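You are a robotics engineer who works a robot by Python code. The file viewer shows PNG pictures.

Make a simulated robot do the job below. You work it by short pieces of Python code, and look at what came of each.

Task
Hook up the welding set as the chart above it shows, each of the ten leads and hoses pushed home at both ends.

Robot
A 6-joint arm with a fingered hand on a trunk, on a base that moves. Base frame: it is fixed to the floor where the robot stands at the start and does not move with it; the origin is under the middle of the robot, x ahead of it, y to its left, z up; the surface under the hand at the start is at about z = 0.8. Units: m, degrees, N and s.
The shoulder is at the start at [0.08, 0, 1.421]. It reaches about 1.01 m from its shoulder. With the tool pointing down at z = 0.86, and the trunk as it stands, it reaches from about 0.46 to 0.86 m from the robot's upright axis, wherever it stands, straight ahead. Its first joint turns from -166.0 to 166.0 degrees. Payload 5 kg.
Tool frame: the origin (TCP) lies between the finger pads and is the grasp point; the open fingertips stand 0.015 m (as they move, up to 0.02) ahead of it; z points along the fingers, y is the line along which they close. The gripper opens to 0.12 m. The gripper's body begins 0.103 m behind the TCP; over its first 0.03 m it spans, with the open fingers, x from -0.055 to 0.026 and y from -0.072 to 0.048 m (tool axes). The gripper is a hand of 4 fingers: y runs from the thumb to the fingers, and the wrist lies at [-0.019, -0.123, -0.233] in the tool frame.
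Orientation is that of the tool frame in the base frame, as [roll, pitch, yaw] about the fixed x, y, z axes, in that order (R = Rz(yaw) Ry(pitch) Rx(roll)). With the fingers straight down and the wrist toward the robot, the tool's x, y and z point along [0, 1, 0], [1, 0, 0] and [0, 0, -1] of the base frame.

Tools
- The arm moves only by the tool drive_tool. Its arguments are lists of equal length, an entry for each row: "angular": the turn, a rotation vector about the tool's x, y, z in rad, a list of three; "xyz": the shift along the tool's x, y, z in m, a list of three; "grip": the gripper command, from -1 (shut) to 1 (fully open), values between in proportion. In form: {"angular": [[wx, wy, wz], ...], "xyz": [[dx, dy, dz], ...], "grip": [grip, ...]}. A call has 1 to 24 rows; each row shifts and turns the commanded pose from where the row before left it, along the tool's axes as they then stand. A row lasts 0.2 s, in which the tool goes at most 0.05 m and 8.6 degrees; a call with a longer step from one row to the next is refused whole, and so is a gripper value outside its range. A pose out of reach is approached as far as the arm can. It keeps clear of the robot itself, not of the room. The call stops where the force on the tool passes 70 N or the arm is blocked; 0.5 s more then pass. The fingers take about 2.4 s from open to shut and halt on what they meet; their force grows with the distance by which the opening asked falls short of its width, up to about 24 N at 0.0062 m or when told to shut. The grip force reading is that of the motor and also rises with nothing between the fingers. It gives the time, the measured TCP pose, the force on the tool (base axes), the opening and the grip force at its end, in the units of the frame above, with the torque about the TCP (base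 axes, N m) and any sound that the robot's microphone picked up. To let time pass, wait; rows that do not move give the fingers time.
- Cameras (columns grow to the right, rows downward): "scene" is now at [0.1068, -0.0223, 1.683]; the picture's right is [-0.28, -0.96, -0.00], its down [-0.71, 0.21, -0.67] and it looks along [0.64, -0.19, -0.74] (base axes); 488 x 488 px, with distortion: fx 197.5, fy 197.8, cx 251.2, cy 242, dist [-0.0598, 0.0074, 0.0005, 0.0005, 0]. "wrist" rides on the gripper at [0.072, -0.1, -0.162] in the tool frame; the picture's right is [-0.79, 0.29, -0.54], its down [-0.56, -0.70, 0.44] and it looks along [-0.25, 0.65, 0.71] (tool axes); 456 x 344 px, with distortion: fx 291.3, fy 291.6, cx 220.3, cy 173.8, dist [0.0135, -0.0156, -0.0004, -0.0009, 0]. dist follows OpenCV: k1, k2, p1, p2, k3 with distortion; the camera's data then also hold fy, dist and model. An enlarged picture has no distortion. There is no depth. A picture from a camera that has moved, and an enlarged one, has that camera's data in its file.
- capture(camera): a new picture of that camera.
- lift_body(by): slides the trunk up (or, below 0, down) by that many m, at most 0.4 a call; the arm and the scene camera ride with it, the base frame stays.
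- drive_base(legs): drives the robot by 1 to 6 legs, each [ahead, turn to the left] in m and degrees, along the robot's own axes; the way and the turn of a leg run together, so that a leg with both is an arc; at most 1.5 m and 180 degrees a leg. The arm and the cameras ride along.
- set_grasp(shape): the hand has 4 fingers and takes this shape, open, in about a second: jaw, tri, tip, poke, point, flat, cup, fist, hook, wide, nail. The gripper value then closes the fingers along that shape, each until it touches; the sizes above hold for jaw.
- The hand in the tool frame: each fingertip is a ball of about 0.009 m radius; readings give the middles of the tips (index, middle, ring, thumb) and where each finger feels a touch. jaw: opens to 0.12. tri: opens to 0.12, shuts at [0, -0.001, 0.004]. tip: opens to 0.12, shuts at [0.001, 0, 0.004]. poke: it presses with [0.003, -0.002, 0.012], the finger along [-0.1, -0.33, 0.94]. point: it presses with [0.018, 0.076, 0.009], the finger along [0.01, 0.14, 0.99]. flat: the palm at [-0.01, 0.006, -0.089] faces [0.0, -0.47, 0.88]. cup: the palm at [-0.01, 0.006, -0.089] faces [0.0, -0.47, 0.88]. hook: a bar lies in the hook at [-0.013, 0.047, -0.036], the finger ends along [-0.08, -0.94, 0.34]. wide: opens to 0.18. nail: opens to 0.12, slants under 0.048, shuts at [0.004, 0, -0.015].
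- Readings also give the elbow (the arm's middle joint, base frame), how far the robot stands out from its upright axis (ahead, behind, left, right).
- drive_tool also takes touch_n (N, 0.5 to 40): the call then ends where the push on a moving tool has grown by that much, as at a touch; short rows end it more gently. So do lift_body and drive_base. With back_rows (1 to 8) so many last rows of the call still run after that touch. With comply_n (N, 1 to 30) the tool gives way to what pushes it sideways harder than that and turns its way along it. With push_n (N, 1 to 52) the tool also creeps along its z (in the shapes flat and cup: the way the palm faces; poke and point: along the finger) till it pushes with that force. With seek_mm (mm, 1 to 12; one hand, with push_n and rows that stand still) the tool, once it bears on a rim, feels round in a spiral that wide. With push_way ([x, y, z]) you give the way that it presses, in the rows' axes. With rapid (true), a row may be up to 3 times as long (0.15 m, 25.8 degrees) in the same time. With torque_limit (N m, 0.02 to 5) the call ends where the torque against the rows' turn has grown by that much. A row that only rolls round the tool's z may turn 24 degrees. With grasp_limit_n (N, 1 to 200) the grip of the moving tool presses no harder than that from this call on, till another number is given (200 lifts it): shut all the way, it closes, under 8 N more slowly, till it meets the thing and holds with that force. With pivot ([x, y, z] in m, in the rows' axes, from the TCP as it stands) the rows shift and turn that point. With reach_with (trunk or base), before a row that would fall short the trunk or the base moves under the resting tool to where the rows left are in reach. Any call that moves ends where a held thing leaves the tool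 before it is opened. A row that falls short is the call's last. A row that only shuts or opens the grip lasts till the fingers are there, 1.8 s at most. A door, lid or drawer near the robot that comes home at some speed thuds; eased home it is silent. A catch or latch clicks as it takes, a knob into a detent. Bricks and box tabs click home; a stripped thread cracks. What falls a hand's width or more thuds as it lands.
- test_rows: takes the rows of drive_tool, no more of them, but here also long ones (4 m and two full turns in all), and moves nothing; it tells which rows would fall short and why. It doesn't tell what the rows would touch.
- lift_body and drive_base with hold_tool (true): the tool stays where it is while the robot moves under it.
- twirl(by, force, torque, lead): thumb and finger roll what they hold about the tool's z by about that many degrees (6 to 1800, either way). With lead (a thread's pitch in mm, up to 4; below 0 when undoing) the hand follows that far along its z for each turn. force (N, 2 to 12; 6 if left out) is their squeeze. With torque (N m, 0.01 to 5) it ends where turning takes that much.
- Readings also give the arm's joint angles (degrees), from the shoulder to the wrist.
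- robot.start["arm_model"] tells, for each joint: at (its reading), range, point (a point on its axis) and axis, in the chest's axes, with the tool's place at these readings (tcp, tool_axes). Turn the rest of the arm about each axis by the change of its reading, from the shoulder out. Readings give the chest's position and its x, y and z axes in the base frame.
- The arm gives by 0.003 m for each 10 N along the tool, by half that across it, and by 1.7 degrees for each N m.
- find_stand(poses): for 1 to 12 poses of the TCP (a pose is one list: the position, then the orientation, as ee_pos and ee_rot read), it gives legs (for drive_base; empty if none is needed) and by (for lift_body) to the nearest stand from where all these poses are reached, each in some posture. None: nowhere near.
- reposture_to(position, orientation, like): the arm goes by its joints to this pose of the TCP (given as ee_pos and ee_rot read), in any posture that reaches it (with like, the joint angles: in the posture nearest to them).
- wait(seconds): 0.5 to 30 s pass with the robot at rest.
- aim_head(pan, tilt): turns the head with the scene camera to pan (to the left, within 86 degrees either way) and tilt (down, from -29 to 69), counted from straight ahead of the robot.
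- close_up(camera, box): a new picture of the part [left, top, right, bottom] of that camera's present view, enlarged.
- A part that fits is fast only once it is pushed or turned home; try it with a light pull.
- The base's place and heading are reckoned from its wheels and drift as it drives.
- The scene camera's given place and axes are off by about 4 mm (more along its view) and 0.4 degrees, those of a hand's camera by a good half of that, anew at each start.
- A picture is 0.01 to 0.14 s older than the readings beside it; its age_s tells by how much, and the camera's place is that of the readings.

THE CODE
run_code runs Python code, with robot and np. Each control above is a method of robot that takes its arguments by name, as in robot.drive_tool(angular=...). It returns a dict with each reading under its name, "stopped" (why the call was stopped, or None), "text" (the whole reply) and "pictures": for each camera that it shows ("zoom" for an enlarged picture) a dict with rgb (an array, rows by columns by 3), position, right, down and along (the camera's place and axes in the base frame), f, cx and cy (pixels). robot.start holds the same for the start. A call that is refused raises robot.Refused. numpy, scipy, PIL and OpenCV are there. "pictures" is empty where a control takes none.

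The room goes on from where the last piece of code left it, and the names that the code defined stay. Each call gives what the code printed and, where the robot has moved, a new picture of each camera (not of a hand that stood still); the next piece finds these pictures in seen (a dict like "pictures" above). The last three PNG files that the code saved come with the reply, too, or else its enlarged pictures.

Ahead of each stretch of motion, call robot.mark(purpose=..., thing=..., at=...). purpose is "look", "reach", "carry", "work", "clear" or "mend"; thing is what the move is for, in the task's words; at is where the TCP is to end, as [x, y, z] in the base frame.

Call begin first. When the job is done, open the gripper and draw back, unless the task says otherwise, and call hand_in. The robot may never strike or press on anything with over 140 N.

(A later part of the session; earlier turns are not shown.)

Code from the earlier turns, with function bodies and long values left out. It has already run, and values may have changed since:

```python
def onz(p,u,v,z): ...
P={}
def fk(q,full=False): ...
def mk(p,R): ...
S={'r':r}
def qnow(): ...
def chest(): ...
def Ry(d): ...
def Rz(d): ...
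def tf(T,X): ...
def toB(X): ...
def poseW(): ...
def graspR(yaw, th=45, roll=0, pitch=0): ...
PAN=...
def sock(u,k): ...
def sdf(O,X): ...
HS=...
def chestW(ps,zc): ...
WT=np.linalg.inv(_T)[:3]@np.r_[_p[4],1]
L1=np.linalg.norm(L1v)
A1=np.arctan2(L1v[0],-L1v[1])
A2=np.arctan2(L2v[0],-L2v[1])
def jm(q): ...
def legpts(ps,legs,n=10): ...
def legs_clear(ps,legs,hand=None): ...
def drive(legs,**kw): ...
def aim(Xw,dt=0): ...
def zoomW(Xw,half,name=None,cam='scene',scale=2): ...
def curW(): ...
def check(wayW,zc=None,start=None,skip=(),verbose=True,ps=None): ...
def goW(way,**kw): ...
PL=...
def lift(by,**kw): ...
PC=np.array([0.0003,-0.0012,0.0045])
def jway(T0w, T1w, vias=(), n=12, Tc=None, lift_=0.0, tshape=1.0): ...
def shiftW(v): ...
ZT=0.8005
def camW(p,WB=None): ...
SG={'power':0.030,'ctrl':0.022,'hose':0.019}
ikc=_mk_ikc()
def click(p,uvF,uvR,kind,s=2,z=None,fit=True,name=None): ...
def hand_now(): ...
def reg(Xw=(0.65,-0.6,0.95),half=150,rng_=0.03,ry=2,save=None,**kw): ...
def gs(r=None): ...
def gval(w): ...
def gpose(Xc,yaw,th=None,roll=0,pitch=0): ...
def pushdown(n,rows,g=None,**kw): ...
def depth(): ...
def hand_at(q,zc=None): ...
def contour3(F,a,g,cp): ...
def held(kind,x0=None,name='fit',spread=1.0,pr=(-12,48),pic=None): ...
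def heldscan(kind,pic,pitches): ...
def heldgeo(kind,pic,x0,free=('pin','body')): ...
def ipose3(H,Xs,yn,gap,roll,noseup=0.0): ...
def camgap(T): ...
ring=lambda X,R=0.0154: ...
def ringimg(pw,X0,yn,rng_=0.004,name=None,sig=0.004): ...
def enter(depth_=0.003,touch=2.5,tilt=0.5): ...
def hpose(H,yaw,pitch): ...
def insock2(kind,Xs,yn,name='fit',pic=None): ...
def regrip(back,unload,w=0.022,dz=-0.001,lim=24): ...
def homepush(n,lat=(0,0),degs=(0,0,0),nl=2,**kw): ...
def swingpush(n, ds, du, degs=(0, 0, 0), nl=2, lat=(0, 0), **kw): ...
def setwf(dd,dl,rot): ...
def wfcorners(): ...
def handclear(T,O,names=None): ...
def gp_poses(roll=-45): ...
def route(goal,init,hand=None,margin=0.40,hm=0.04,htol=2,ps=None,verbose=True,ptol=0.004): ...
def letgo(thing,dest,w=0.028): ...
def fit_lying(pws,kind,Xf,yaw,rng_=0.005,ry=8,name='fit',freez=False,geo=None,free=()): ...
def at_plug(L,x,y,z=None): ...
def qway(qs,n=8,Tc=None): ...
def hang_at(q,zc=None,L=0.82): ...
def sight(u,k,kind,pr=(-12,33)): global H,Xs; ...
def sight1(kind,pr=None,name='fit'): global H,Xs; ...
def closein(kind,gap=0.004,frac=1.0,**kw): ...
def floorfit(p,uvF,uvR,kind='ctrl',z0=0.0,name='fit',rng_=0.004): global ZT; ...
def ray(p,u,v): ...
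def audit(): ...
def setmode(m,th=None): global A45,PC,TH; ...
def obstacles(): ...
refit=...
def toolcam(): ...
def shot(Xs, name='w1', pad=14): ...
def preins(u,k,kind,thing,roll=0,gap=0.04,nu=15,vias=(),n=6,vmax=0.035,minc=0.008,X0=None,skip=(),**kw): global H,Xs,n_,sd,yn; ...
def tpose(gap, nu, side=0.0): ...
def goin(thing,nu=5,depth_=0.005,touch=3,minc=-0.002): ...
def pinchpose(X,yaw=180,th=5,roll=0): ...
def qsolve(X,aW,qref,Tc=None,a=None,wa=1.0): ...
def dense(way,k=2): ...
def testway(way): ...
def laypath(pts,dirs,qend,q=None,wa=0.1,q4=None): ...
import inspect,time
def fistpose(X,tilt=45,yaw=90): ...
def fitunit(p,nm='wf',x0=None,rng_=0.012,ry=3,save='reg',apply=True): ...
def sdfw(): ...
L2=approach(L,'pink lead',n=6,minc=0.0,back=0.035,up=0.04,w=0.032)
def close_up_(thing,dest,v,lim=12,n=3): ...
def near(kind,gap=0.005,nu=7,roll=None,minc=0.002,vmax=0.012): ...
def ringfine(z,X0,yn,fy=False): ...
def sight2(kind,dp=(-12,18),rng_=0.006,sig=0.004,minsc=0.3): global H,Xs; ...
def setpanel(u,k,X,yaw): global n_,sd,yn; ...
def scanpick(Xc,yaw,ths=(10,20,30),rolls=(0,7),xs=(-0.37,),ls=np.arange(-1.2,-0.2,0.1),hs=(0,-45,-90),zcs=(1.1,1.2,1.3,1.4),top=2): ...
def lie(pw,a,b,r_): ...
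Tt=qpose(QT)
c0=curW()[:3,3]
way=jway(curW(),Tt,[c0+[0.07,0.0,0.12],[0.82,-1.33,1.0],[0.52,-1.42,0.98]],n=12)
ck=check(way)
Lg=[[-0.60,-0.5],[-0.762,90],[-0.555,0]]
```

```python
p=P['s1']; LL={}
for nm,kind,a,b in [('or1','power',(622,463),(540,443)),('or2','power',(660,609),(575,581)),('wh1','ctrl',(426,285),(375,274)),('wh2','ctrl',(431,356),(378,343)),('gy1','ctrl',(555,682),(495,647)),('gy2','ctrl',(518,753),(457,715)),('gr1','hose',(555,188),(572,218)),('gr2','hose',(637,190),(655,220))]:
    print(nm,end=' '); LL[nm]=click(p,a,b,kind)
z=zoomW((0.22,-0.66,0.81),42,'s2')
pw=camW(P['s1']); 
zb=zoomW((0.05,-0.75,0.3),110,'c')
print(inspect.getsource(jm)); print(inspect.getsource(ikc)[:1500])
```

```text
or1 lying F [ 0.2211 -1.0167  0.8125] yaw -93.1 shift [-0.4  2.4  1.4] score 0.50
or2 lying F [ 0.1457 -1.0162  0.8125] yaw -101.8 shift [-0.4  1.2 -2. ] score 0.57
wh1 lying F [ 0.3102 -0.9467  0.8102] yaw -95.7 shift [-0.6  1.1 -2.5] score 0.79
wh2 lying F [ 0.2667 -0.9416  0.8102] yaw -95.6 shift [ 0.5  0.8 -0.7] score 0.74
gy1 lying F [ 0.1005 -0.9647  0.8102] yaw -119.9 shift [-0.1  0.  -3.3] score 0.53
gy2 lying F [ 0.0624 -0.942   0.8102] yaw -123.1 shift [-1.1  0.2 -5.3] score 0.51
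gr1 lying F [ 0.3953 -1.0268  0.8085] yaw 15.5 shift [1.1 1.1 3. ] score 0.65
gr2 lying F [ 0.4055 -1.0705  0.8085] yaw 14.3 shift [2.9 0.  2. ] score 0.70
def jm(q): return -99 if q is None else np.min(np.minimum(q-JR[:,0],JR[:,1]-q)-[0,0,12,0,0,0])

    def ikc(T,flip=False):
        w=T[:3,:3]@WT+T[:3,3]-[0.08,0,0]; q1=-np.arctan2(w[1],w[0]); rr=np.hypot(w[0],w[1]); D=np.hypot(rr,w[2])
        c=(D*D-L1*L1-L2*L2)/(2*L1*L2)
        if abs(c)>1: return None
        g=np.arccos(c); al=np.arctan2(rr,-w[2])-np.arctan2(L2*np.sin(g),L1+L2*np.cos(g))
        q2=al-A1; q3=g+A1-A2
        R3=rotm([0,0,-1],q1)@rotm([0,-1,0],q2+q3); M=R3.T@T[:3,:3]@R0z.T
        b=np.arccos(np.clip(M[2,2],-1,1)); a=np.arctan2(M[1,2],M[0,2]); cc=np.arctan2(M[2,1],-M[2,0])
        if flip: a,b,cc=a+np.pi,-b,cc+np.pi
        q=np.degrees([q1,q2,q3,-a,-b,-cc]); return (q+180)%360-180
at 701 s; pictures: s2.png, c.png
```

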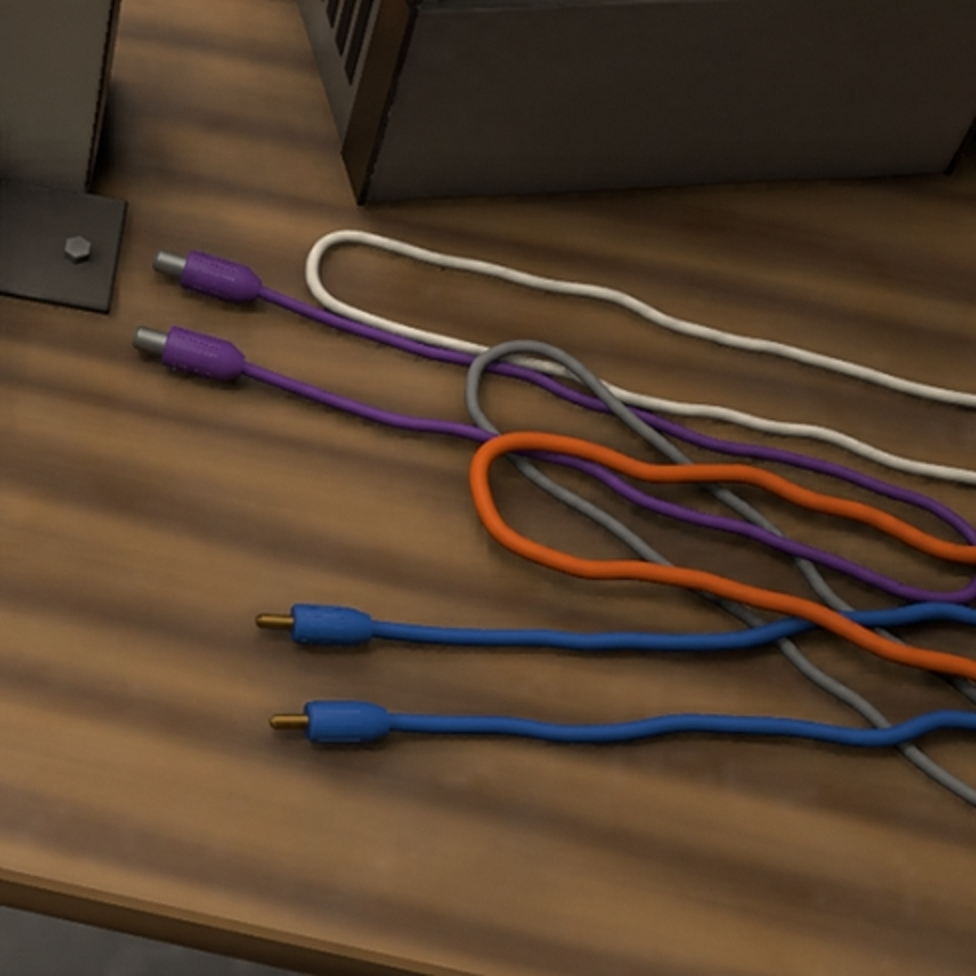

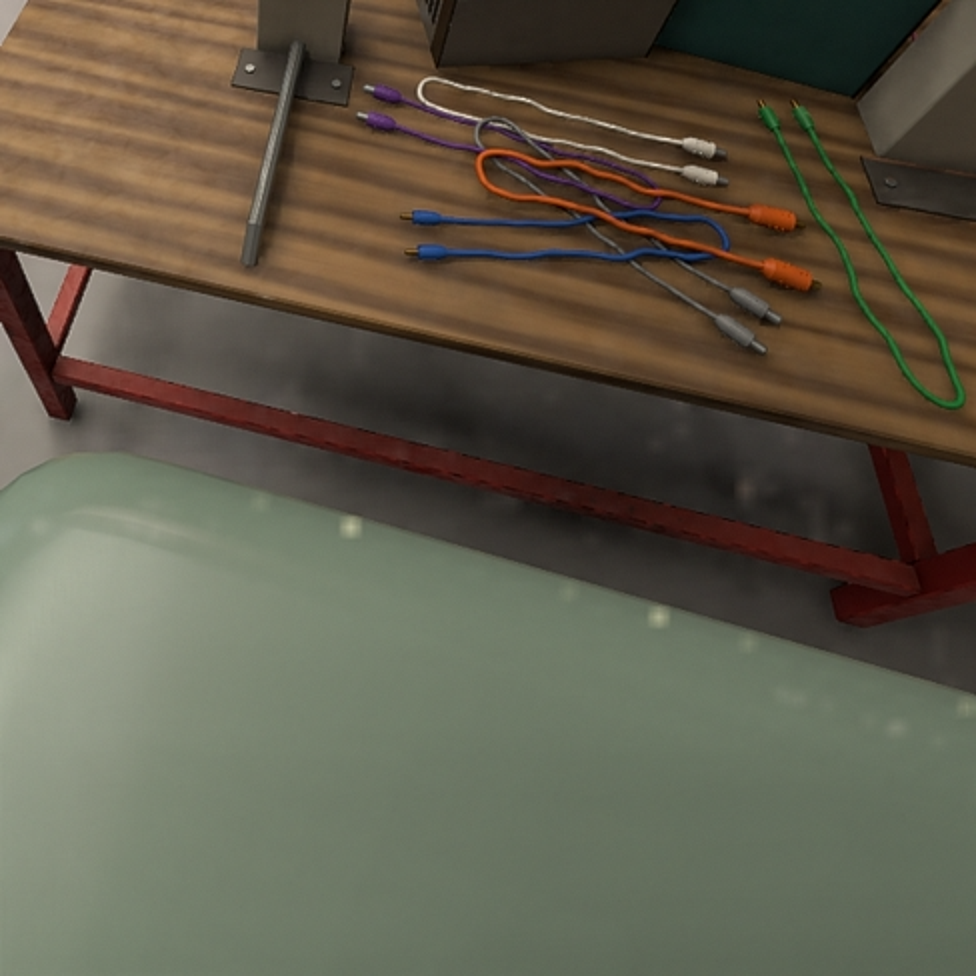

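```python
print(L1,L2 if np.isscalar(L2) else 'L2 overwritten',np.degrees([A1,A2]),WT)
print(ikc.__closure__ and [ (n,c.cell_contents) for n,c in zip(ikc.__code__.co_freevars,ikc.__closure__) if np.isscalar(c.cell_contents)])
pw=camW(zb); print('bar',[onz(pw,u/2,v/2,z).round(3) for (u,v) in ((480,455),(480,490)) for z in (0.15,0.2)],'legs',onz(pw,62/2,418/2,0).round(3),onz(pw,860/2,628/2,0).round(3))
for k in ('or1','or2','gy2','gy1','wh2'):
    L=LL[k]; print(k); scanpick(L['F']-L['a']*SG[L['kind']],L['yaw'],ths=(12,24),rolls=(0,6),xs=(-0.33,),ls=np.arange(-1.3,-0.3,0.05),hs=(0,),zcs=(1.25,1.3,1.35,1.4,1.45,1.5,1.55),top=1)
```

```text
0.40902773769292883 L2 overwritten [ 5.4342 -6.4904] [-0.0194 -0.1229 -0.233 ]
[('A1', np.float64(0.09484406682135385)), ('A2', np.float64(-0.1132792924500408)), ('L1', np.float64(0.40902773769292883)), ('L2', np.float64(0.34207538520010383))]
bar [array([ 0.1  , -0.804,  0.15 ]), array([ 0.084, -0.794,  0.2  ]), array([ 0.046, -0.805,  0.15 ]), array([ 0.031, -0.795,  0.2  ])] legs [ 0.034 -0.043  0.   ] [ 0.024 -1.454  0.   ]
or1
th 12 roll 0 m -2 (-0.33, np.float64(-1.05), 0, 1.45) [ -11.   43.   25.   -1. -107. -161.] 0.045
th 12 roll 6 m 6 (-0.33, np.float64(-1.0), 0, 1.5) [  -7.   39.   26.   -4.  -98. -165.] 0.039
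th 24 roll 0 m -1 (-0.33, np.float64(-0.6), 0, 1.35) [ 26.  56.  15. -33. -99. 169.] 0.043
th 24 roll 6 m 5 (-0.33, np.float64(-0.55), 0, 1.35) [ 30.  55.  19. -32. -95. 166.] 0.055
or2
th 12 roll 0 m 6 (-0.33, np.float64(-1.25), 0, 1.45) [ -29.   46.   20.   16. -101. -137.] 0.067
th 12 roll 6 m 12 (-0.33, np.float64(-1.1), 0, 1.55) [ -17.   34.   26.    6.  -92. -148.] 0.072
th 24 roll 0 m 1 (-0.33, np.float64(-1.05), 0, 1.5) [ -15.   41.   15.   -1. -100. -145.] 0.079
th 24 roll 6 m 5 (-0.33, np.float64(-0.9), 0, 1.55) [   0.   35.   19.  -12.  -91. -155.] 0.08
gy2
th 12 roll 0 m 18 (-0.33, np.float64(-1.25), 0, 1.5) [ -34.   34.   33.   29.  -93. -114.] 0.119
th 12 roll 6 m 20 (-0.33, np.float64(-1.2), 0, 1.55) [ -32.   30.   34.   24.  -87. -116.] 0.127
th 24 roll 0 m 8 (-0.33, np.float64(-1.25), 0, 1.45) [ -36.   43.   22.   27.  -99. -107.] 0.115
th 24 roll 6 m 14 (-0.33, np.float64(-1.1), 0, 1.55) [ -24.   31.   28.   15.  -94. -117.] 0.119
gy1
th 12 roll 0 m 13 (-0.33, np.float64(-1.1), 0, 1.55) [ -17.   32.   27.   19.  -93. -134.] 0.091
th 12 roll 6 m 18 (-0.33, np.float64(-1.15), 0, 1.55) [ -24.   30.   33.   19.  -91. -126.] 0.097
th 24 roll 0 m 6 (-0.33, np.float64(-1.2), 0, 1.45) [ -29.   41.   26.   21. -105. -115.] 0.093
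th 24 roll 6 m 9 (-0.33, np.float64(-1.15), 0, 1.5) [ -26.   36.   29.   15. -100. -117.] 0.094
wh2
th 12 roll 0 m -6 (-0.33, np.float64(-1.05), 0, 1.35) [ -16.   55.   19.    4. -113. -154.] -0.007
th 12 roll 6 m 2 (-0.33, np.float64(-1.05), 0, 1.4) [ -17.   51.   20.    2. -104. -153.] 0.013
th 24 roll 0 m -7 (-0.33, np.float64(-0.7), 0, 1.35) [  11.   54.   19.  -24. -109. -177.] -0.023
th 24 roll 6 m -2 (-0.33, np.float64(-0.75), 0, 1.4) [   7.   46.   27.  -20. -106. -172.] -0.004
at 701 s; pictures: none, as the robot has not moved
```

```python
def plugpts(u,k,long=0.046):
    X=sock(u,k); n=Rz(PAN[u]['yaw'])[:,0]; t=np.linspace(0,1,6)
    body=np.array([X+n*long*s for s in t]); an=np.radians([15,30,45,60,75]); cord=np.array([X+n*(long+0.07*np.sin(a))-[0,0,0.07*(1-np.cos(a))] for a in an]+[X+n*(long+0.075)-[0,0,0.07+0.03*i] for i in range(5)])
    return body,cord
def nbclear(u,k,roll,others,th=22,kind='ctrl'):
    a=np.array([np.cos(np.radians(th)),0,np.sin(np.radians(th))]); out={}
    X0=sock(u,k); y=PAN[u]['yaw']; R=graspR(y+180,th,roll)
    for s in (0.05,0.035,0.018):
        T=mk(X0+Rz(y)[:,0]*s-R@PC,R); X=np.vstack([tf(T,HS[:,:3]),tf(T,np.array([[-0.019,-0.123,-0.233]]))]); Rr=np.r_[HS[:,3],0.055]
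        for (uu,kk) in others:
            b,c=plugpts(uu,kk); db=(np.linalg.norm(X[:,None]-b[None],axis=2)-Rr[:,None]).min()-0.011; dc=(np.linalg.norm(X[:,None]-c[None],axis=2)-Rr[:,None]).min()-0.004
            o=out.setdefault(kk,[9,9]); o[0]=min(o[0],db); o[1]=min(o[1],dc)
        O=obstacles(); D=(sdf({kk:O[kk] for kk in ('table','wf' if u!='wf' else 'ps')},X)-Rr).min(); out['fix']=[min(out.get('fix',[9])[0],D)]
    return {k:(np.array(v)*1000).round().astype(int).tolist() for k,v in out.items() if min(v)<0.03}
setmode('nail',22)
for u,k,others,rolls in [('ps','FLOW',[('ps','PLUS'),('ps','RETURN'),('wf','POWER'),('wf','OUT')],(-45,-30,-15,0,28,45)),
                  ('wf','IN',[('wf','POWER'),('wf','OUT'),('wf','REMOTE')],(-30,-15,0,15)),
                  ('wf','POWER',[('wf','OUT'),('wf','IN'),('ps','FLOW'),('ps','RETURN')],(60,75,90)),
                  ('ps','PLUS',[('ps','FLOW'),('ps','RETURN')],(60,75,90)),
                  ('wf','CONTROL',[('wf','POWER'),('wf','IN'),('wf','REMOTE')],(-60,-45,0,15)),
                  ('ps','CONTROL',[('ps','COOLER'),('ps','RETURN')],(15,28,45,55)),
                  ('ps','COOLER',[('ps','PLUS'),('ps','FEEDER'),('ps','SENSE'),('ps','CONTROL')],(28,45,75,90))]:
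    for roll in rolls: print(u,k,roll,nbclear(u,k,roll,others))
```

```text
ps FLOW -45 {'PLUS': [34, 0], 'fix': [28]}
ps FLOW -30 {'PLUS': [21, -14]}
ps FLOW -15 {'PLUS': [13, -26]}
ps FLOW 0 {'PLUS': [3, -24], 'RETURN': [30, 38]}
ps FLOW 28 {'PLUS': [-3, -27], 'RETURN': [15, 23], 'fix': [30]}
ps FLOW 45 {'PLUS': [15, 1], 'RETURN': [7, 16], 'fix': [19]}
wf IN -30 {'REMOTE': [0, 9]}
wf IN -15 {'OUT': [24, 33], 'REMOTE': [17, 26]}
wf IN 0 {'POWER': [26, 30], 'OUT': [17, 26], 'REMOTE': [26, 34]}
wf IN 15 {'POWER': [14, 12], 'OUT': [4, 13]}
wf POWER 60 {}
wf POWER 75 {'OUT': [29, 40]}
wf POWER 90 {'OUT': [21, 30]}
ps PLUS 60 {}
ps PLUS 75 {}
ps PLUS 90 {}
wf CONTROL -60 {}
wf CONTROL -45 {}
wf CONTROL 0 {'POWER': [17, 26]}
wf CONTROL 15 {'POWER': [4, 13]}
ps CONTROL 15 {'COOLER': [27, 21]}
ps CONTROL 28 {'fix': [30]}
ps CONTROL 45 {'fix': [19]}
ps CONTROL 55 {'fix': [13]}
ps COOLER 28 {'SENSE': [17, 14]}
ps COOLER 45 {'SENSE': [9, 0]}
ps COOLER 75 {'SENSE': [-5, -29]}
ps COOLER 90 {'SENSE': [9, -36]}
at 701 s; pictures: none, as the robot has not moved
```

```python
LA1,LA2=0.40902773769292883,0.34207538520010383
def reachm(q): return LA1+LA2-np.sqrt(LA1**2+LA2**2+2*LA1*LA2*np.cos(np.radians(q[2]-11.92)))
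L=LL['or2']; res=[]
for th,roll in ((12,6),(16,6),(20,6),(14,3)):
    R=graspR(L['yaw'],th,roll); G=mk(L['F']-L['a']*0.027-R@PC,R); Tp=G.copy(); Tp[:3,3]+=-L['a']*0.02+[0,0,0.045]; res=[]
    for x in (-0.31,):
        for l in np.arange(-1.2,-0.5,0.05):
            for zc in np.arange(1.3,1.56,0.02):
                Ci=np.linalg.inv(chestW(np.array([x,l,0]),zc)); qs=[ikc(Ci@T) for T in (Tp,G)]
                if any(q is None for q in qs): continue
                res.append((min(min(jm(q) for q in qs),reachm(qs[1])*1000),x,round(l,2),round(zc,2),qs[1].round(0).tolist(),round(reachm(qs[1]),4)))
    res.sort(key=lambda t:-t[0]); print(th,roll); [print('   ',np.round(t[0],1),t[1:]) for t in res[:3]]
print(S['r']['trunk travel left (down, up)'],S['r']['chest position'])
```

```text
12 6
    8.2 (-0.31, np.float64(-1.15), np.float64(1.54), [-23.0, 31.0, 34.0, 9.0, -97.0, -142.0], np.float64(0.0139))
    8.2 (-0.31, np.float64(-1.2), np.float64(1.52), [-27.0, 34.0, 32.0, 12.0, -97.0, -138.0], np.float64(0.0117))
    4.9 (-0.31, np.float64(-1.1), np.float64(1.54), [-18.0, 26.0, 42.0, 6.0, -101.0, -147.0], np.float64(0.0263))
16 6
    5.3 (-0.31, np.float64(-1.1), np.float64(1.54), [-19.0, 29.0, 37.0, 4.0, -100.0, -144.0], np.float64(0.0172))
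    5.1 (-0.31, np.float64(-0.6), np.float64(1.46), [34.0, 38.0, 34.0, -24.0, -98.0, 166.0], np.float64(0.0144))
    4.3 (-0.31, np.float64(-1.2), np.float64(1.5), [-29.0, 34.0, 34.0, 10.0, -102.0, -134.0], np.float64(0.0141))
20 6
    6.1 (-0.31, np.float64(-1.1), np.float64(1.54), [-20.0, 33.0, 28.0, 3.0, -97.0, -141.0], np.float64(0.0072))
    5.2 (-0.31, np.float64(-1.15), np.float64(1.52), [-25.0, 35.0, 28.0, 5.0, -98.0, -136.0], np.float64(0.0069))
    4.7 (-0.31, np.float64(-0.55), np.float64(1.42), [36.0, 42.0, 34.0, -28.0, -99.0, 165.0], np.float64(0.0139))
14 3
    5.1 (-0.31, np.float64(-1.1), np.float64(1.54), [-18.0, 31.0, 32.0, 6.0, -99.0, -147.0], np.float64(0.011))
    4.3 (-0.31, np.float64(-1.2), np.float64(1.5), [-27.0, 36.0, 30.0, 12.0, -101.0, -137.0], np.float64(0.0093))
    4.1 (-0.31, np.float64(-1.15), np.float64(1.52), [-23.0, 33.0, 33.0, 9.0, -101.0, -142.0], np.float64(0.0121))
[-0.664, 0.176] [0.08, 0.51, 1.3845]
at 701 s; pictures: none, as the robot has not moved
```

```python
goal=np.array([-0.315,-0.56,0.]); zc=1.43; Tc=chestW(goal,zc)
R=graspR(-75,20,12); Tq=mk(np.array([0.11,-0.95,0.99])-R@PC,R); qpre=ikc(np.linalg.inv(Tc)@Tq); print(qpre.round(0),jm(qpre))
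ps=poseW(); Rr=goal[0]-ps[0]; Lg=[[-0.175,0],[0.228,-88.4]]; print(legpts(ps,Lg,1),legs_clear(ps,Lg,hand_at(qpre,zc)))
way=qway([qpre],n=6); print(check(way))
```

```text
[  35.   20.  102.  -36. -121.  119.] -5.907906210099554
[[-0.4655 -0.7106 88.3682]
 [-0.3177 -0.5671 -0.0318]] (np.float64(0.31770938202494453), np.float64(0.07910124854354841))
joint margin -6 [  35.   20.  102.  -36. -121.  119.] clear 0.137 ('table', 'idx') max step 3 end q [  35.   20.  102.  -36. -121.  119.]
(np.float64(-5.9295913014896655), np.float64(0.13732558645718293), np.float64(2.909713092882427))
at 701 s; pictures: none, as the robot has not moved
```

```python
qpre=np.array([38,24,88,-30,-100,135.]); print((Tc@fk(qpre))[:3,3],legs_clear(ps,Lg,hand_at(qpre,zc)))
way=qway([qpre],n=5); ck=check(way)
robot.mark(purpose='reach',thing='orange lead',at=toB(L['F']-L['a']*0.027).tolist())
if ck[0]>5 and ck[1]>0.03 and legs_clear(ps,Lg,hand_at(qpre,zc))[1]>0.04:
    lift(zc-S['r']['chest position'][2]); r=goW(qway([qpre],n=5),grip=gval(0.037),quiet=True)
    Lg=[[-0.175,0],[0.21,-88.4]]; drive(Lg); aim((0.2,-0.85,0.85)); reg((0.4,-0.8,0.9),half=120,rng_=0.03,ry=2,save='reg')
```

```text
[ 0.1784 -1.0326  0.9453] (np.float64(0.31770938202494453), np.float64(0.050435506422211784))
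joint margin 15 [  38.   24.   88.  -30. -100.  135.] clear 0.089 ('table', 'idx') max step 2 end q [  38.   24.   88.  -30. -100.  135.]
stopped: None | time_s: 702.0 | ee_pos: [0.5513, 1.0046, 1.068] | chest position: [0.0803, 0.5097, 1.4291]
stopped: None | time_s: 710.2 | ee_pos: [0.4521, -0.2055, 0.9424] | force: [0.1, 0.0, -0.6] | robot x, y, heading: [0.183, 0.423, -23.3]
  W [-0.3321 -0.5692  2.3682]
register [-0.005  -0.0072  1.024 ] score 0.614
  at [-0.3375 -0.578   3.3922]
at 712 s; pictures: scene, wrist, reg.png
```

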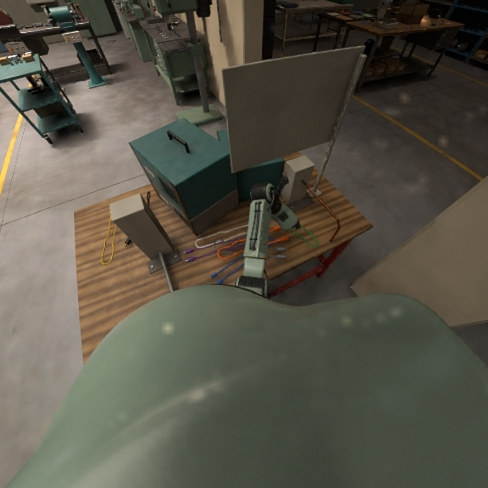

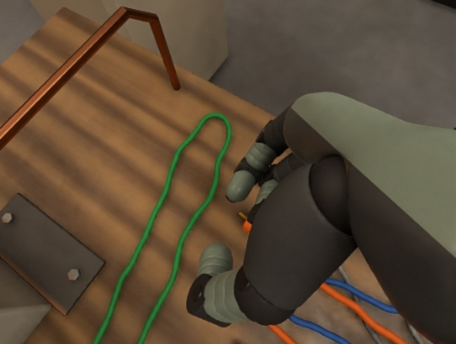

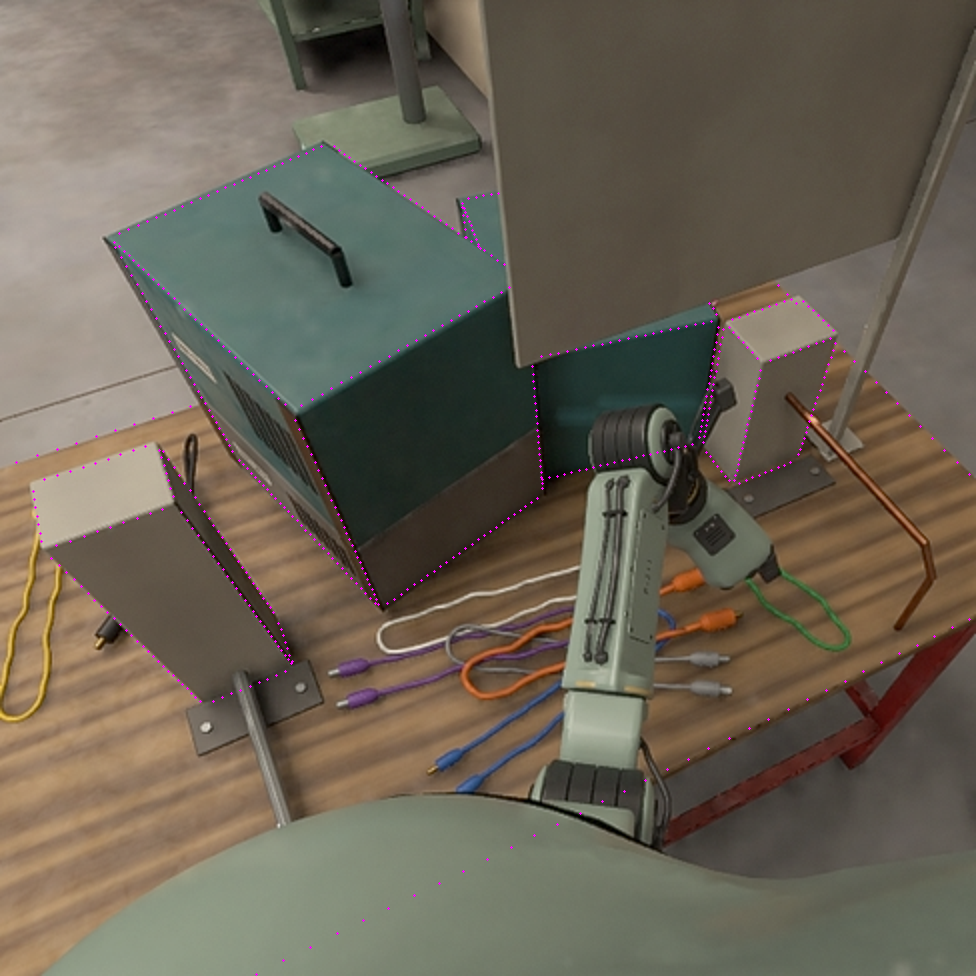

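```python
z=zoomW(L['F']-L['a']*0.015,41,'s1',scale=0); L=fit_lying([camW(z)],'power',L['F'],L['yaw'],rng_=0.008,ry=6,name='fit'); LL['or2']=L
Tc=S['WB']@chest()
for dz in (0,-0.03):
  Tc2=Tc.copy(); Tc2[2,3]+=dz; Ci=np.linalg.inv(Tc2)
  for th in (12,16,20):
    for sk,roll in ((0,6),(4,6),(4,8)):
        R=graspR(L['yaw']+sk,th,roll); G=mk(L['F']-L['a']*0.027-R@PC,R); Tp=G.copy(); Tp[:3,3]+=-L['a']*0.02+[0,0,0.04]; qs=[ikc(Ci@T) for T in (Tp,G)]
        print(dz,th,sk,roll,[None if q is None else (q.round(0).tolist(),round(jm(q)),round(reachm(q)*1000)) for q in qs])
```

```text
lying F [ 0.1452 -1.0178  0.8125] yaw -99.8 shift [-0.5 -1.7  2. ] score 0.59
0 12 0 6 [([37.0, 40.0, 46.0, -23.0, -109.0, 157.0], 6, 32), ([39.0, 47.0, 24.0, -22.0, -96.0, 161.0], 10, 4)]
0 12 4 6 [([37.0, 38.0, 49.0, -24.0, -109.0, 153.0], 6, 38), ([39.0, 43.0, 31.0, -24.0, -97.0, 157.0], 15, 10)]
0 12 4 8 [([37.0, 36.0, 52.0, -23.0, -109.0, 153.0], 6, 46), ([39.0, 41.0, 37.0, -23.0, -99.0, 156.0], 16, 18)]
0 16 0 6 [([36.0, 38.0, 47.0, -25.0, -109.0, 160.0], 6, 34), ([38.0, 45.0, 26.0, -25.0, -96.0, 164.0], 8, 6)]
0 16 4 6 [([36.0, 37.0, 50.0, -27.0, -108.0, 156.0], 7, 41), ([37.0, 42.0, 33.0, -26.0, -97.0, 160.0], 12, 13)]
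0 16 4 8 [([36.0, 35.0, 53.0, -26.0, -108.0, 156.0], 7, 48), ([38.0, 39.0, 39.0, -26.0, -98.0, 159.0], 13, 20)]
0 20 0 6 [([35.0, 38.0, 47.0, -28.0, -108.0, 163.0], 7, 35), ([37.0, 44.0, 27.0, -27.0, -95.0, 167.0], 5, 7)]
0 20 4 6 [([34.0, 36.0, 51.0, -30.0, -108.0, 159.0], 7, 42), ([36.0, 41.0, 35.0, -29.0, -97.0, 163.0], 9, 14)]
0 20 4 8 [([35.0, 34.0, 54.0, -29.0, -107.0, 158.0], 8, 50), ([37.0, 38.0, 40.0, -28.0, -97.0, 162.0], 10, 22)]
-0.03 12 0 6 [([37.0, 38.0, 53.0, -24.0, -115.0, 155.0], 0, 46), ([39.0, 42.0, 38.0, -23.0, -105.0, 158.0], 10, 20)]
-0.03 12 4 6 [([37.0, 37.0, 55.0, -25.0, -114.0, 151.0], 1, 53), ([39.0, 40.0, 42.0, -24.0, -105.0, 153.0], 10, 26)]
-0.03 12 4 8 [([37.0, 36.0, 58.0, -24.0, -114.0, 151.0], 1, 60), ([39.0, 38.0, 46.0, -24.0, -105.0, 153.0], 10, 33)]
-0.03 16 0 6 [([36.0, 37.0, 53.0, -26.0, -114.0, 157.0], 1, 48), ([38.0, 41.0, 40.0, -25.0, -104.0, 160.0], 11, 22)]
-0.03 16 4 6 [([36.0, 36.0, 56.0, -28.0, -113.0, 153.0], 2, 56), ([37.0, 39.0, 44.0, -27.0, -104.0, 156.0], 11, 29)]
-0.03 16 4 8 [([36.0, 34.0, 59.0, -27.0, -113.0, 153.0], 2, 63), ([38.0, 37.0, 48.0, -26.0, -104.0, 156.0], 11, 36)]
-0.03 20 0 6 [([35.0, 37.0, 54.0, -29.0, -113.0, 160.0], 2, 50), ([37.0, 40.0, 40.0, -28.0, -103.0, 163.0], 9, 23)]
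-0.03 20 4 6 [([34.0, 35.0, 57.0, -31.0, -112.0, 156.0], 3, 57), ([36.0, 38.0, 45.0, -30.0, -104.0, 159.0], 11, 31)]
-0.03 20 4 8 [([35.0, 34.0, 60.0, -30.0, -112.0, 155.0], 3, 65), ([37.0, 36.0, 49.0, -29.0, -104.0, 158.0], 11, 38)]
at 712 s; pictures: fit.png
```

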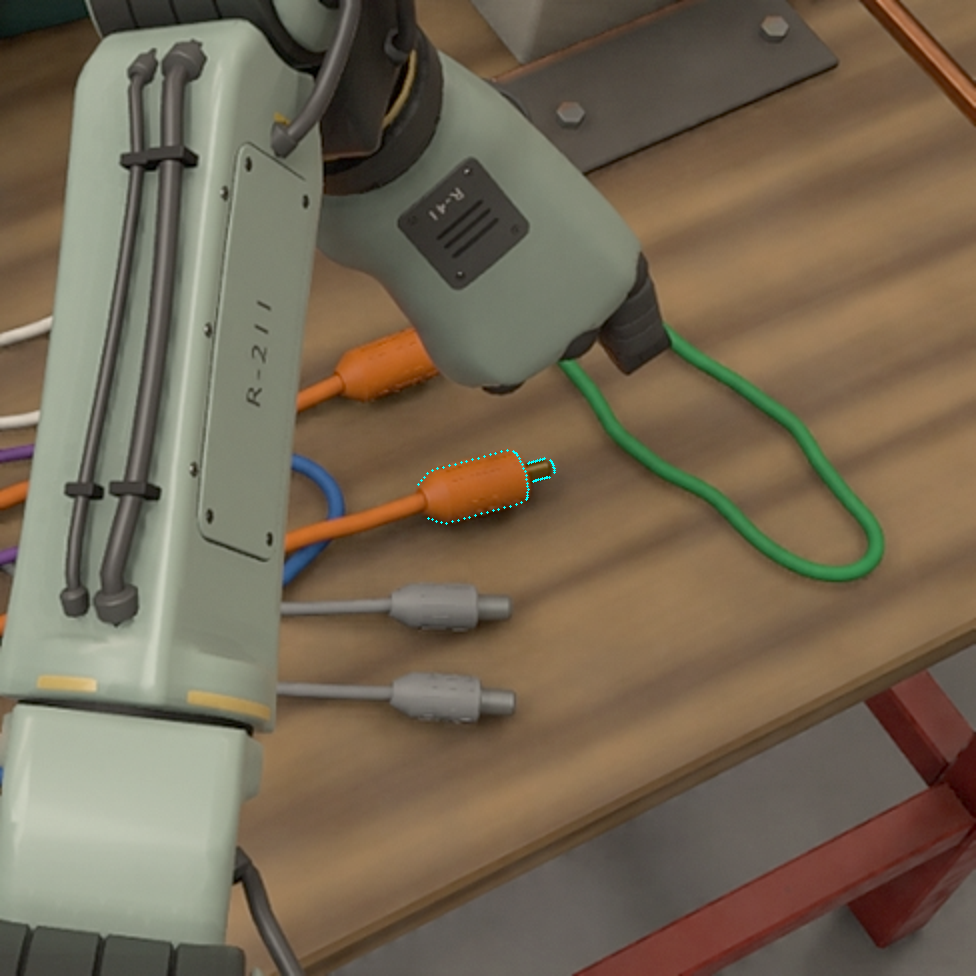

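```python
setmode('nail',16)
def gposes(L,sk=0,roll=0,back=0.025,up=0.04,ds=0.0,side=0.0):
    Xc=L['F']-L['a']*(SG[L['kind']]+ds)+Rz(L['yaw'])@np.array([0,-side,0]); Xc[2]=ZT+0.0110+0.02*np.sin(np.radians(abs(roll)))
    G=gpose(Xc,L['yaw']+sk,roll=roll); Tp=G.copy(); Tp[:3,3]+=-L['a']*back+[0,0,up]; return G,Tp
G,Tp=gposes(L,4,6); way=dense([Tp],5); ck=check(way+[G]); 
if testway(way+[G]): 
    r=goW(way,grip=gval(0.034),vmax=0.03,quiet=True); print(r['stopped'],qnow().round(0)); gs(); L=refit(L,half=65)
```

```text
joint margin 6 [  35.   36.   52.  -27. -109.  156.] clear 0.001 ('table', 'idx') max step 7 end q [ 37.  42.  34. -26. -98. 159.]
every row is in reach
None [  35.   35.   53.  -27. -110.  156.]
  grip 713.4 0.0357 0.1 [0.0022, 0.0267, -0.0155] [0.0033, -0.0274, -0.0165] None
lying F [ 0.1415 -1.0189  0.8125] yaw -97.0 shift [-3.7 -1.1  2.8] score 0.61
at 713 s; pictures: scene, wrist, fit.png
```

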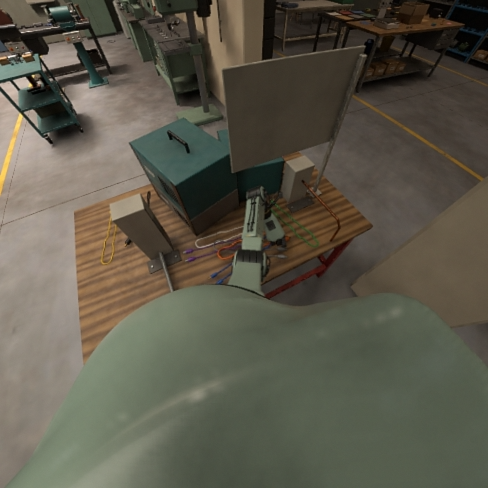

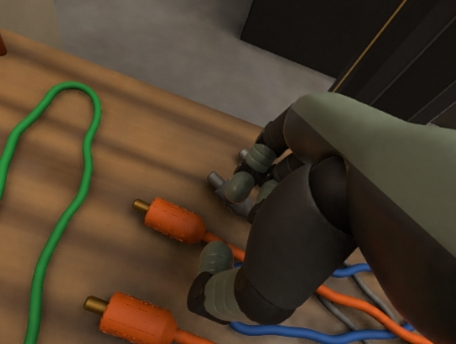

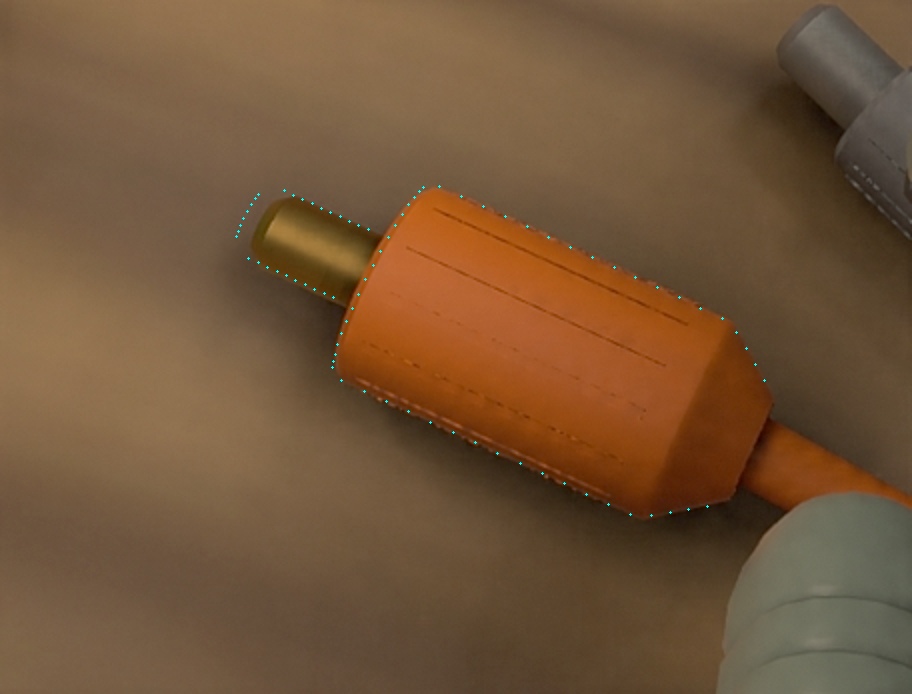

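```python
PL['power']['pin']=0.015
def land(L,thing,sk=0,roll=0,ds=0.0,side=0.0,purpose='reach',touch=3):
    G,_=gposes(L,sk,roll,ds=ds,side=side); T1=G.copy(); T1[:3,3]+=-L['a']*0.006+[0,0,0.028]; T2=G.copy(); T2[2,3]+=0.014
    robot.mark(purpose=purpose,thing=thing,at=toB(G[:3,3]).tolist())
    r=goW([T1,T2],vmax=0.02,wmax=6,quiet=True)
    r=robot.drive_tool(angular=[[0,0,0]]*4,xyz=[(G[:3,:3].T@[0,0,-0.005]).tolist()]*4,grip=[S['grip']]*4,touch_n=touch); S['r']=r
    print('down:',r['stopped'] and r['stopped'][:20],'Pc err mm',(Rz(-L['yaw'])@(tf(curW(),PC)-tf(G,PC))).round(4)*1000,'z',tf(curW(),PC)[2].round(4),'touch',r.get('touch'),r['fingertips'],qnow().round(0)); return G
G=land(L,'orange lead',sk=1,roll=6); H=held('power',pr=(-8,25),spread=1.5)
```

```text
down: stopped in row 4: th Pc err mm [0.  1.5 0.3] z 0.8139 touch [[-0.0016, 0.03, -0.0072], None, None, None] [[0.0022, 0.0267, -0.0155], [-0.0114, -0.004, -0.0554], [-0.033, -0.0091, -0.0662], [0.0033, -0.0274, -0.0165]] [ 38.  42.  33. -26. -98. 159.]
held [-3.4 -1.7 29.2  3.9 -3.9] score 0.74 tip [0.0436 0.0019 0.0007] next [(0.74, -4), (0.23, 25)]
at 716 s; pictures: scene, wrist, fit.png
```

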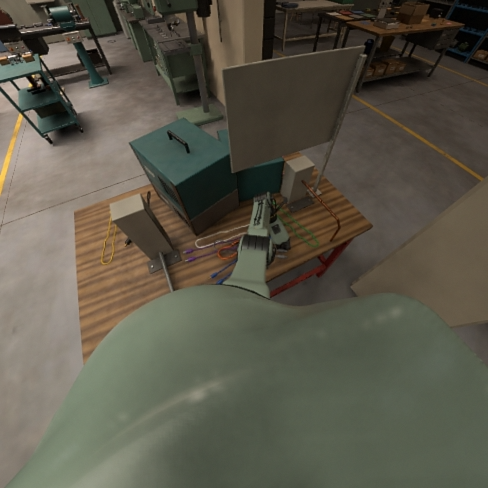

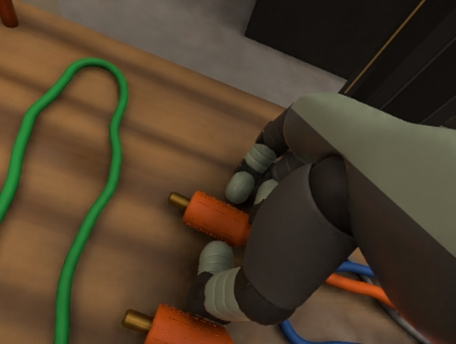

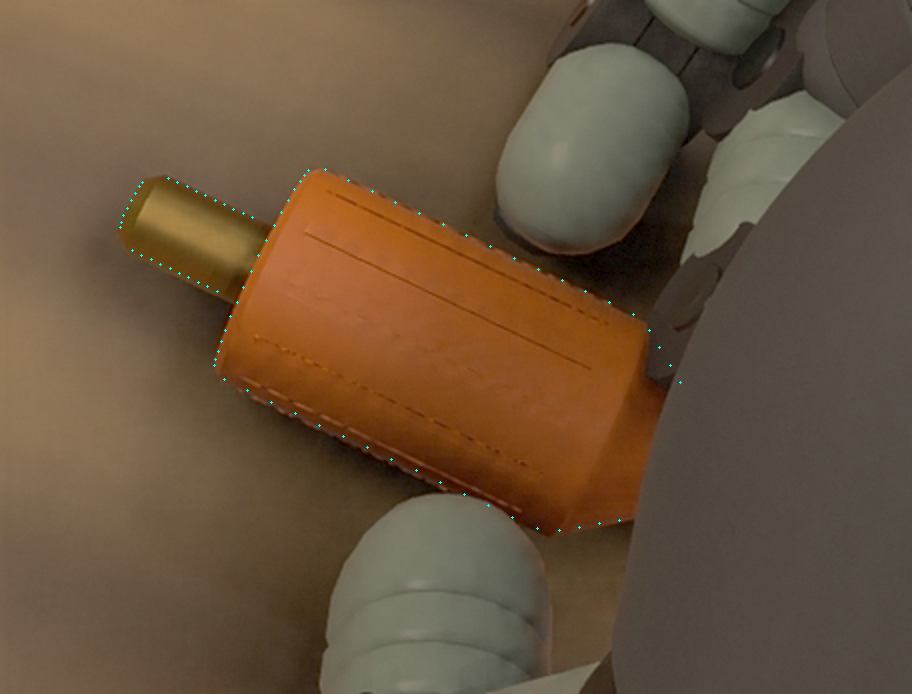

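```python
r=pushdown(3,3,g=-1,grasp_limit_n=14); gs(); H=held('power',x0=H['x'],pr=(-10,20)); depth()
def dirv(yaw,pitch): return Rz(yaw)@Ry(-pitch)[:,0]
pts=[(0.146,-0.985,0.87),(0.15,-0.97,0.96),(0.16,-0.94,1.08),(0.17,-0.91,1.22),(0.18,-0.89,1.38),(0.19,-0.88,1.54),(0.19,-0.89,1.68)]
dirs=[dirv(-92,14),dirv(-85,38),dirv(-75,60),dirv(-60,78),dirv(-45,88),dirv(-40,95),dirv(-35,100)]
way=laypath(pts,dirs,np.array([35,56,120,-5,-50,121.]),wa=0.3); check(way)
print([(T[:3,:3]@H['a']).round(2).tolist() for T in way])
```

```text
None 718.3 Pc [ 0.1464 -0.9923  0.8114] [[0.0047, 0.0147, -0.0141], [-0.011, -0.0041, -0.0664], [-0.0334, -0.0071, -0.0763], [0.0028, -0.022, -0.0169]] [[0.0047, 0.0108, -0.013], None, None, [0.0032, -0.0148, -0.0174]]
  F W [1.4 0.3 3.3] T W [-0.009  0.063  0.02 ] tips [0.0047, 0.0147, -0.0141] [0.0028, -0.022, -0.0169]
  grip 718.3 0.0169 13.9 [0.0047, 0.0147, -0.0141] [0.0028, -0.022, -0.0169] ([0.0047, 0.0108, -0.013], [0.0032, -0.0148, -0.0174])
held [ 0.9  0.1 28.   1.8 -3. ] score 0.75 tip [ 0.0446  0.0002 -0.0013] next [(0.69, 1)]
  axis above tip middles mm -0.5 -2.7
[ 37.  14.  87. -29. -89. 156.] [ 32.   2. 104. -42. -72. 157.] [ 30.  -5. 117. -51. -53. 153.] [ 31.  -5. 128. -52. -41. 142.] [ 19.  13. 130. -74. -61. 136.] [ 17.  34. 130. -72. -64. 120.] [ 23.  52. 130. -49. -66. 105.] 
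joint margin 4 [ 18.  22. 131. -73. -63. 128.] clear 0.001 ('table', 'idx') max step 12 end q [ 23.  52. 130. -49. -66. 105.]
[[-0.03, -0.97, 0.24], [0.07, -0.79, 0.61], [0.13, -0.49, 0.86], [0.11, -0.18, 0.98], [0.02, -0.02, 1.0], [-0.07, 0.06, 1.0], [-0.15, 0.1, 0.98]]
at 718 s; pictures: scene, wrist, fit.png
```

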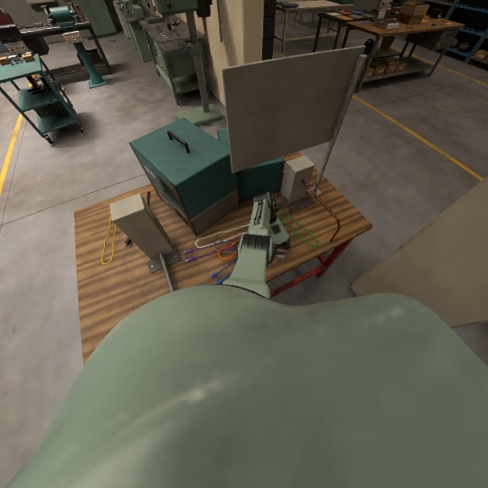

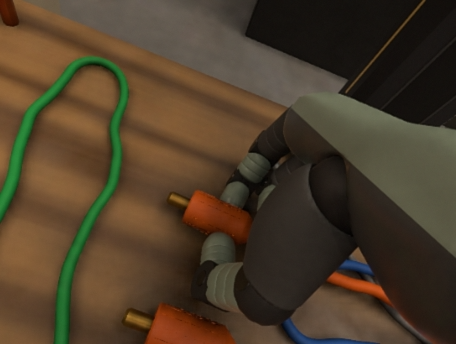

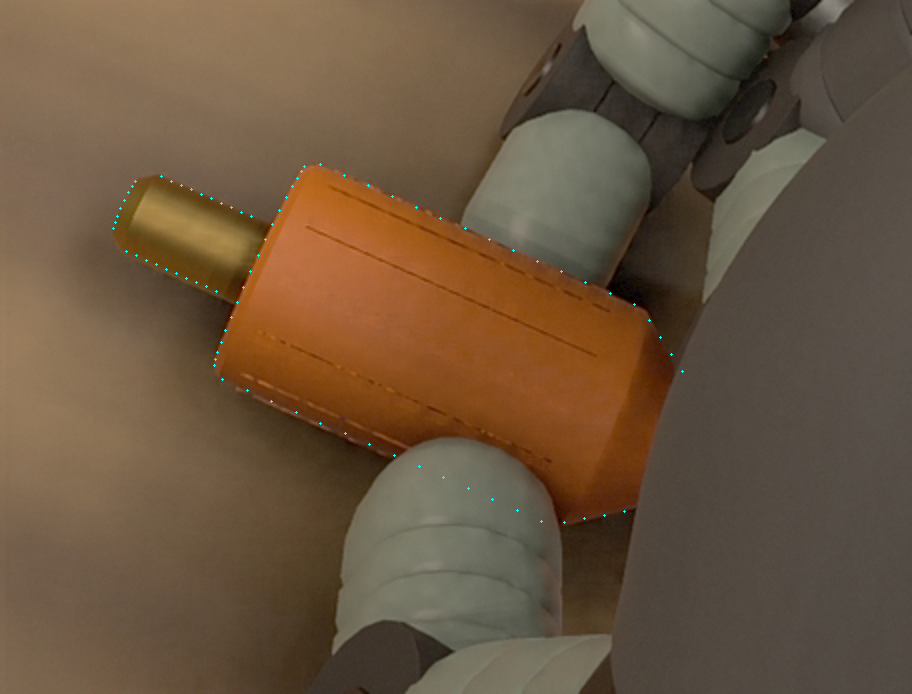

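```python
pts=[(0.147,-0.987,0.865),(0.16,-0.975,0.96),(0.18,-0.955,1.08),(0.21,-0.935,1.22),(0.235,-0.925,1.38),(0.24,-0.925,1.54),(0.23,-0.93,1.68)]
way=laypath(pts,dirs,np.array([35,56,120,-5,-50,121.]),wa=0.3); ck=check(way[1:],start=way[0])
Tl=shiftW([0,0,0.014]); wayA=[Tl]+way
if testway(wayA) and ck[1]>0.02:
    robot.mark(purpose='carry',thing='orange lead',at=toB(sock('wf','POWER')).tolist())
    R=curW()[:3,:3]; r=robot.drive_tool(angular=[[0,0,0]]*2,xyz=[(R.T@[0,0,0.008]).tolist()]*2,grip=[-1]*2); S['r']=r
    r=goW(way[:4],vmax=0.035,quiet=True); gs(); H=held('power',x0=H['x'],pr=(-20,40)); zoomW((0.2,-0.85,0.95),85,'s1')
```

```text
[ 37.  15.  85. -29. -89. 156.] [ 32.   4. 102. -42. -71. 157.] [ 31.  -2. 113. -51. -53. 152.] [ 31.   2. 121. -51. -41. 142.] [ 30.  15. 127. -44. -45. 126.] [ 31.  34. 129. -35. -54. 113.] [ 35.  52. 126. -23. -62. 105.] 
joint margin 6 [ 30.  28. 129. -37. -52. 116.] clear 0.042 ('table', 'idx') max step 4 end q [ 35.  52. 126. -23. -62. 105.]
every row is in reach
  grip 722.9 0.0163 14.4 [0.0049, 0.0157, -0.0144] [0.003, -0.0212, -0.0175] ([0.0048, 0.0102, -0.0144], [0.0034, -0.0144, -0.0169])
held [ 0.6 -0.  28.   0.7 -4.5] score 0.85 tip [ 0.0444 -0.001  -0.0006] next [(0.85, -5), (0.85, -4), (0.83, 0)]
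at 723 s; pictures: scene, wrist, fit.png, s1.png
```

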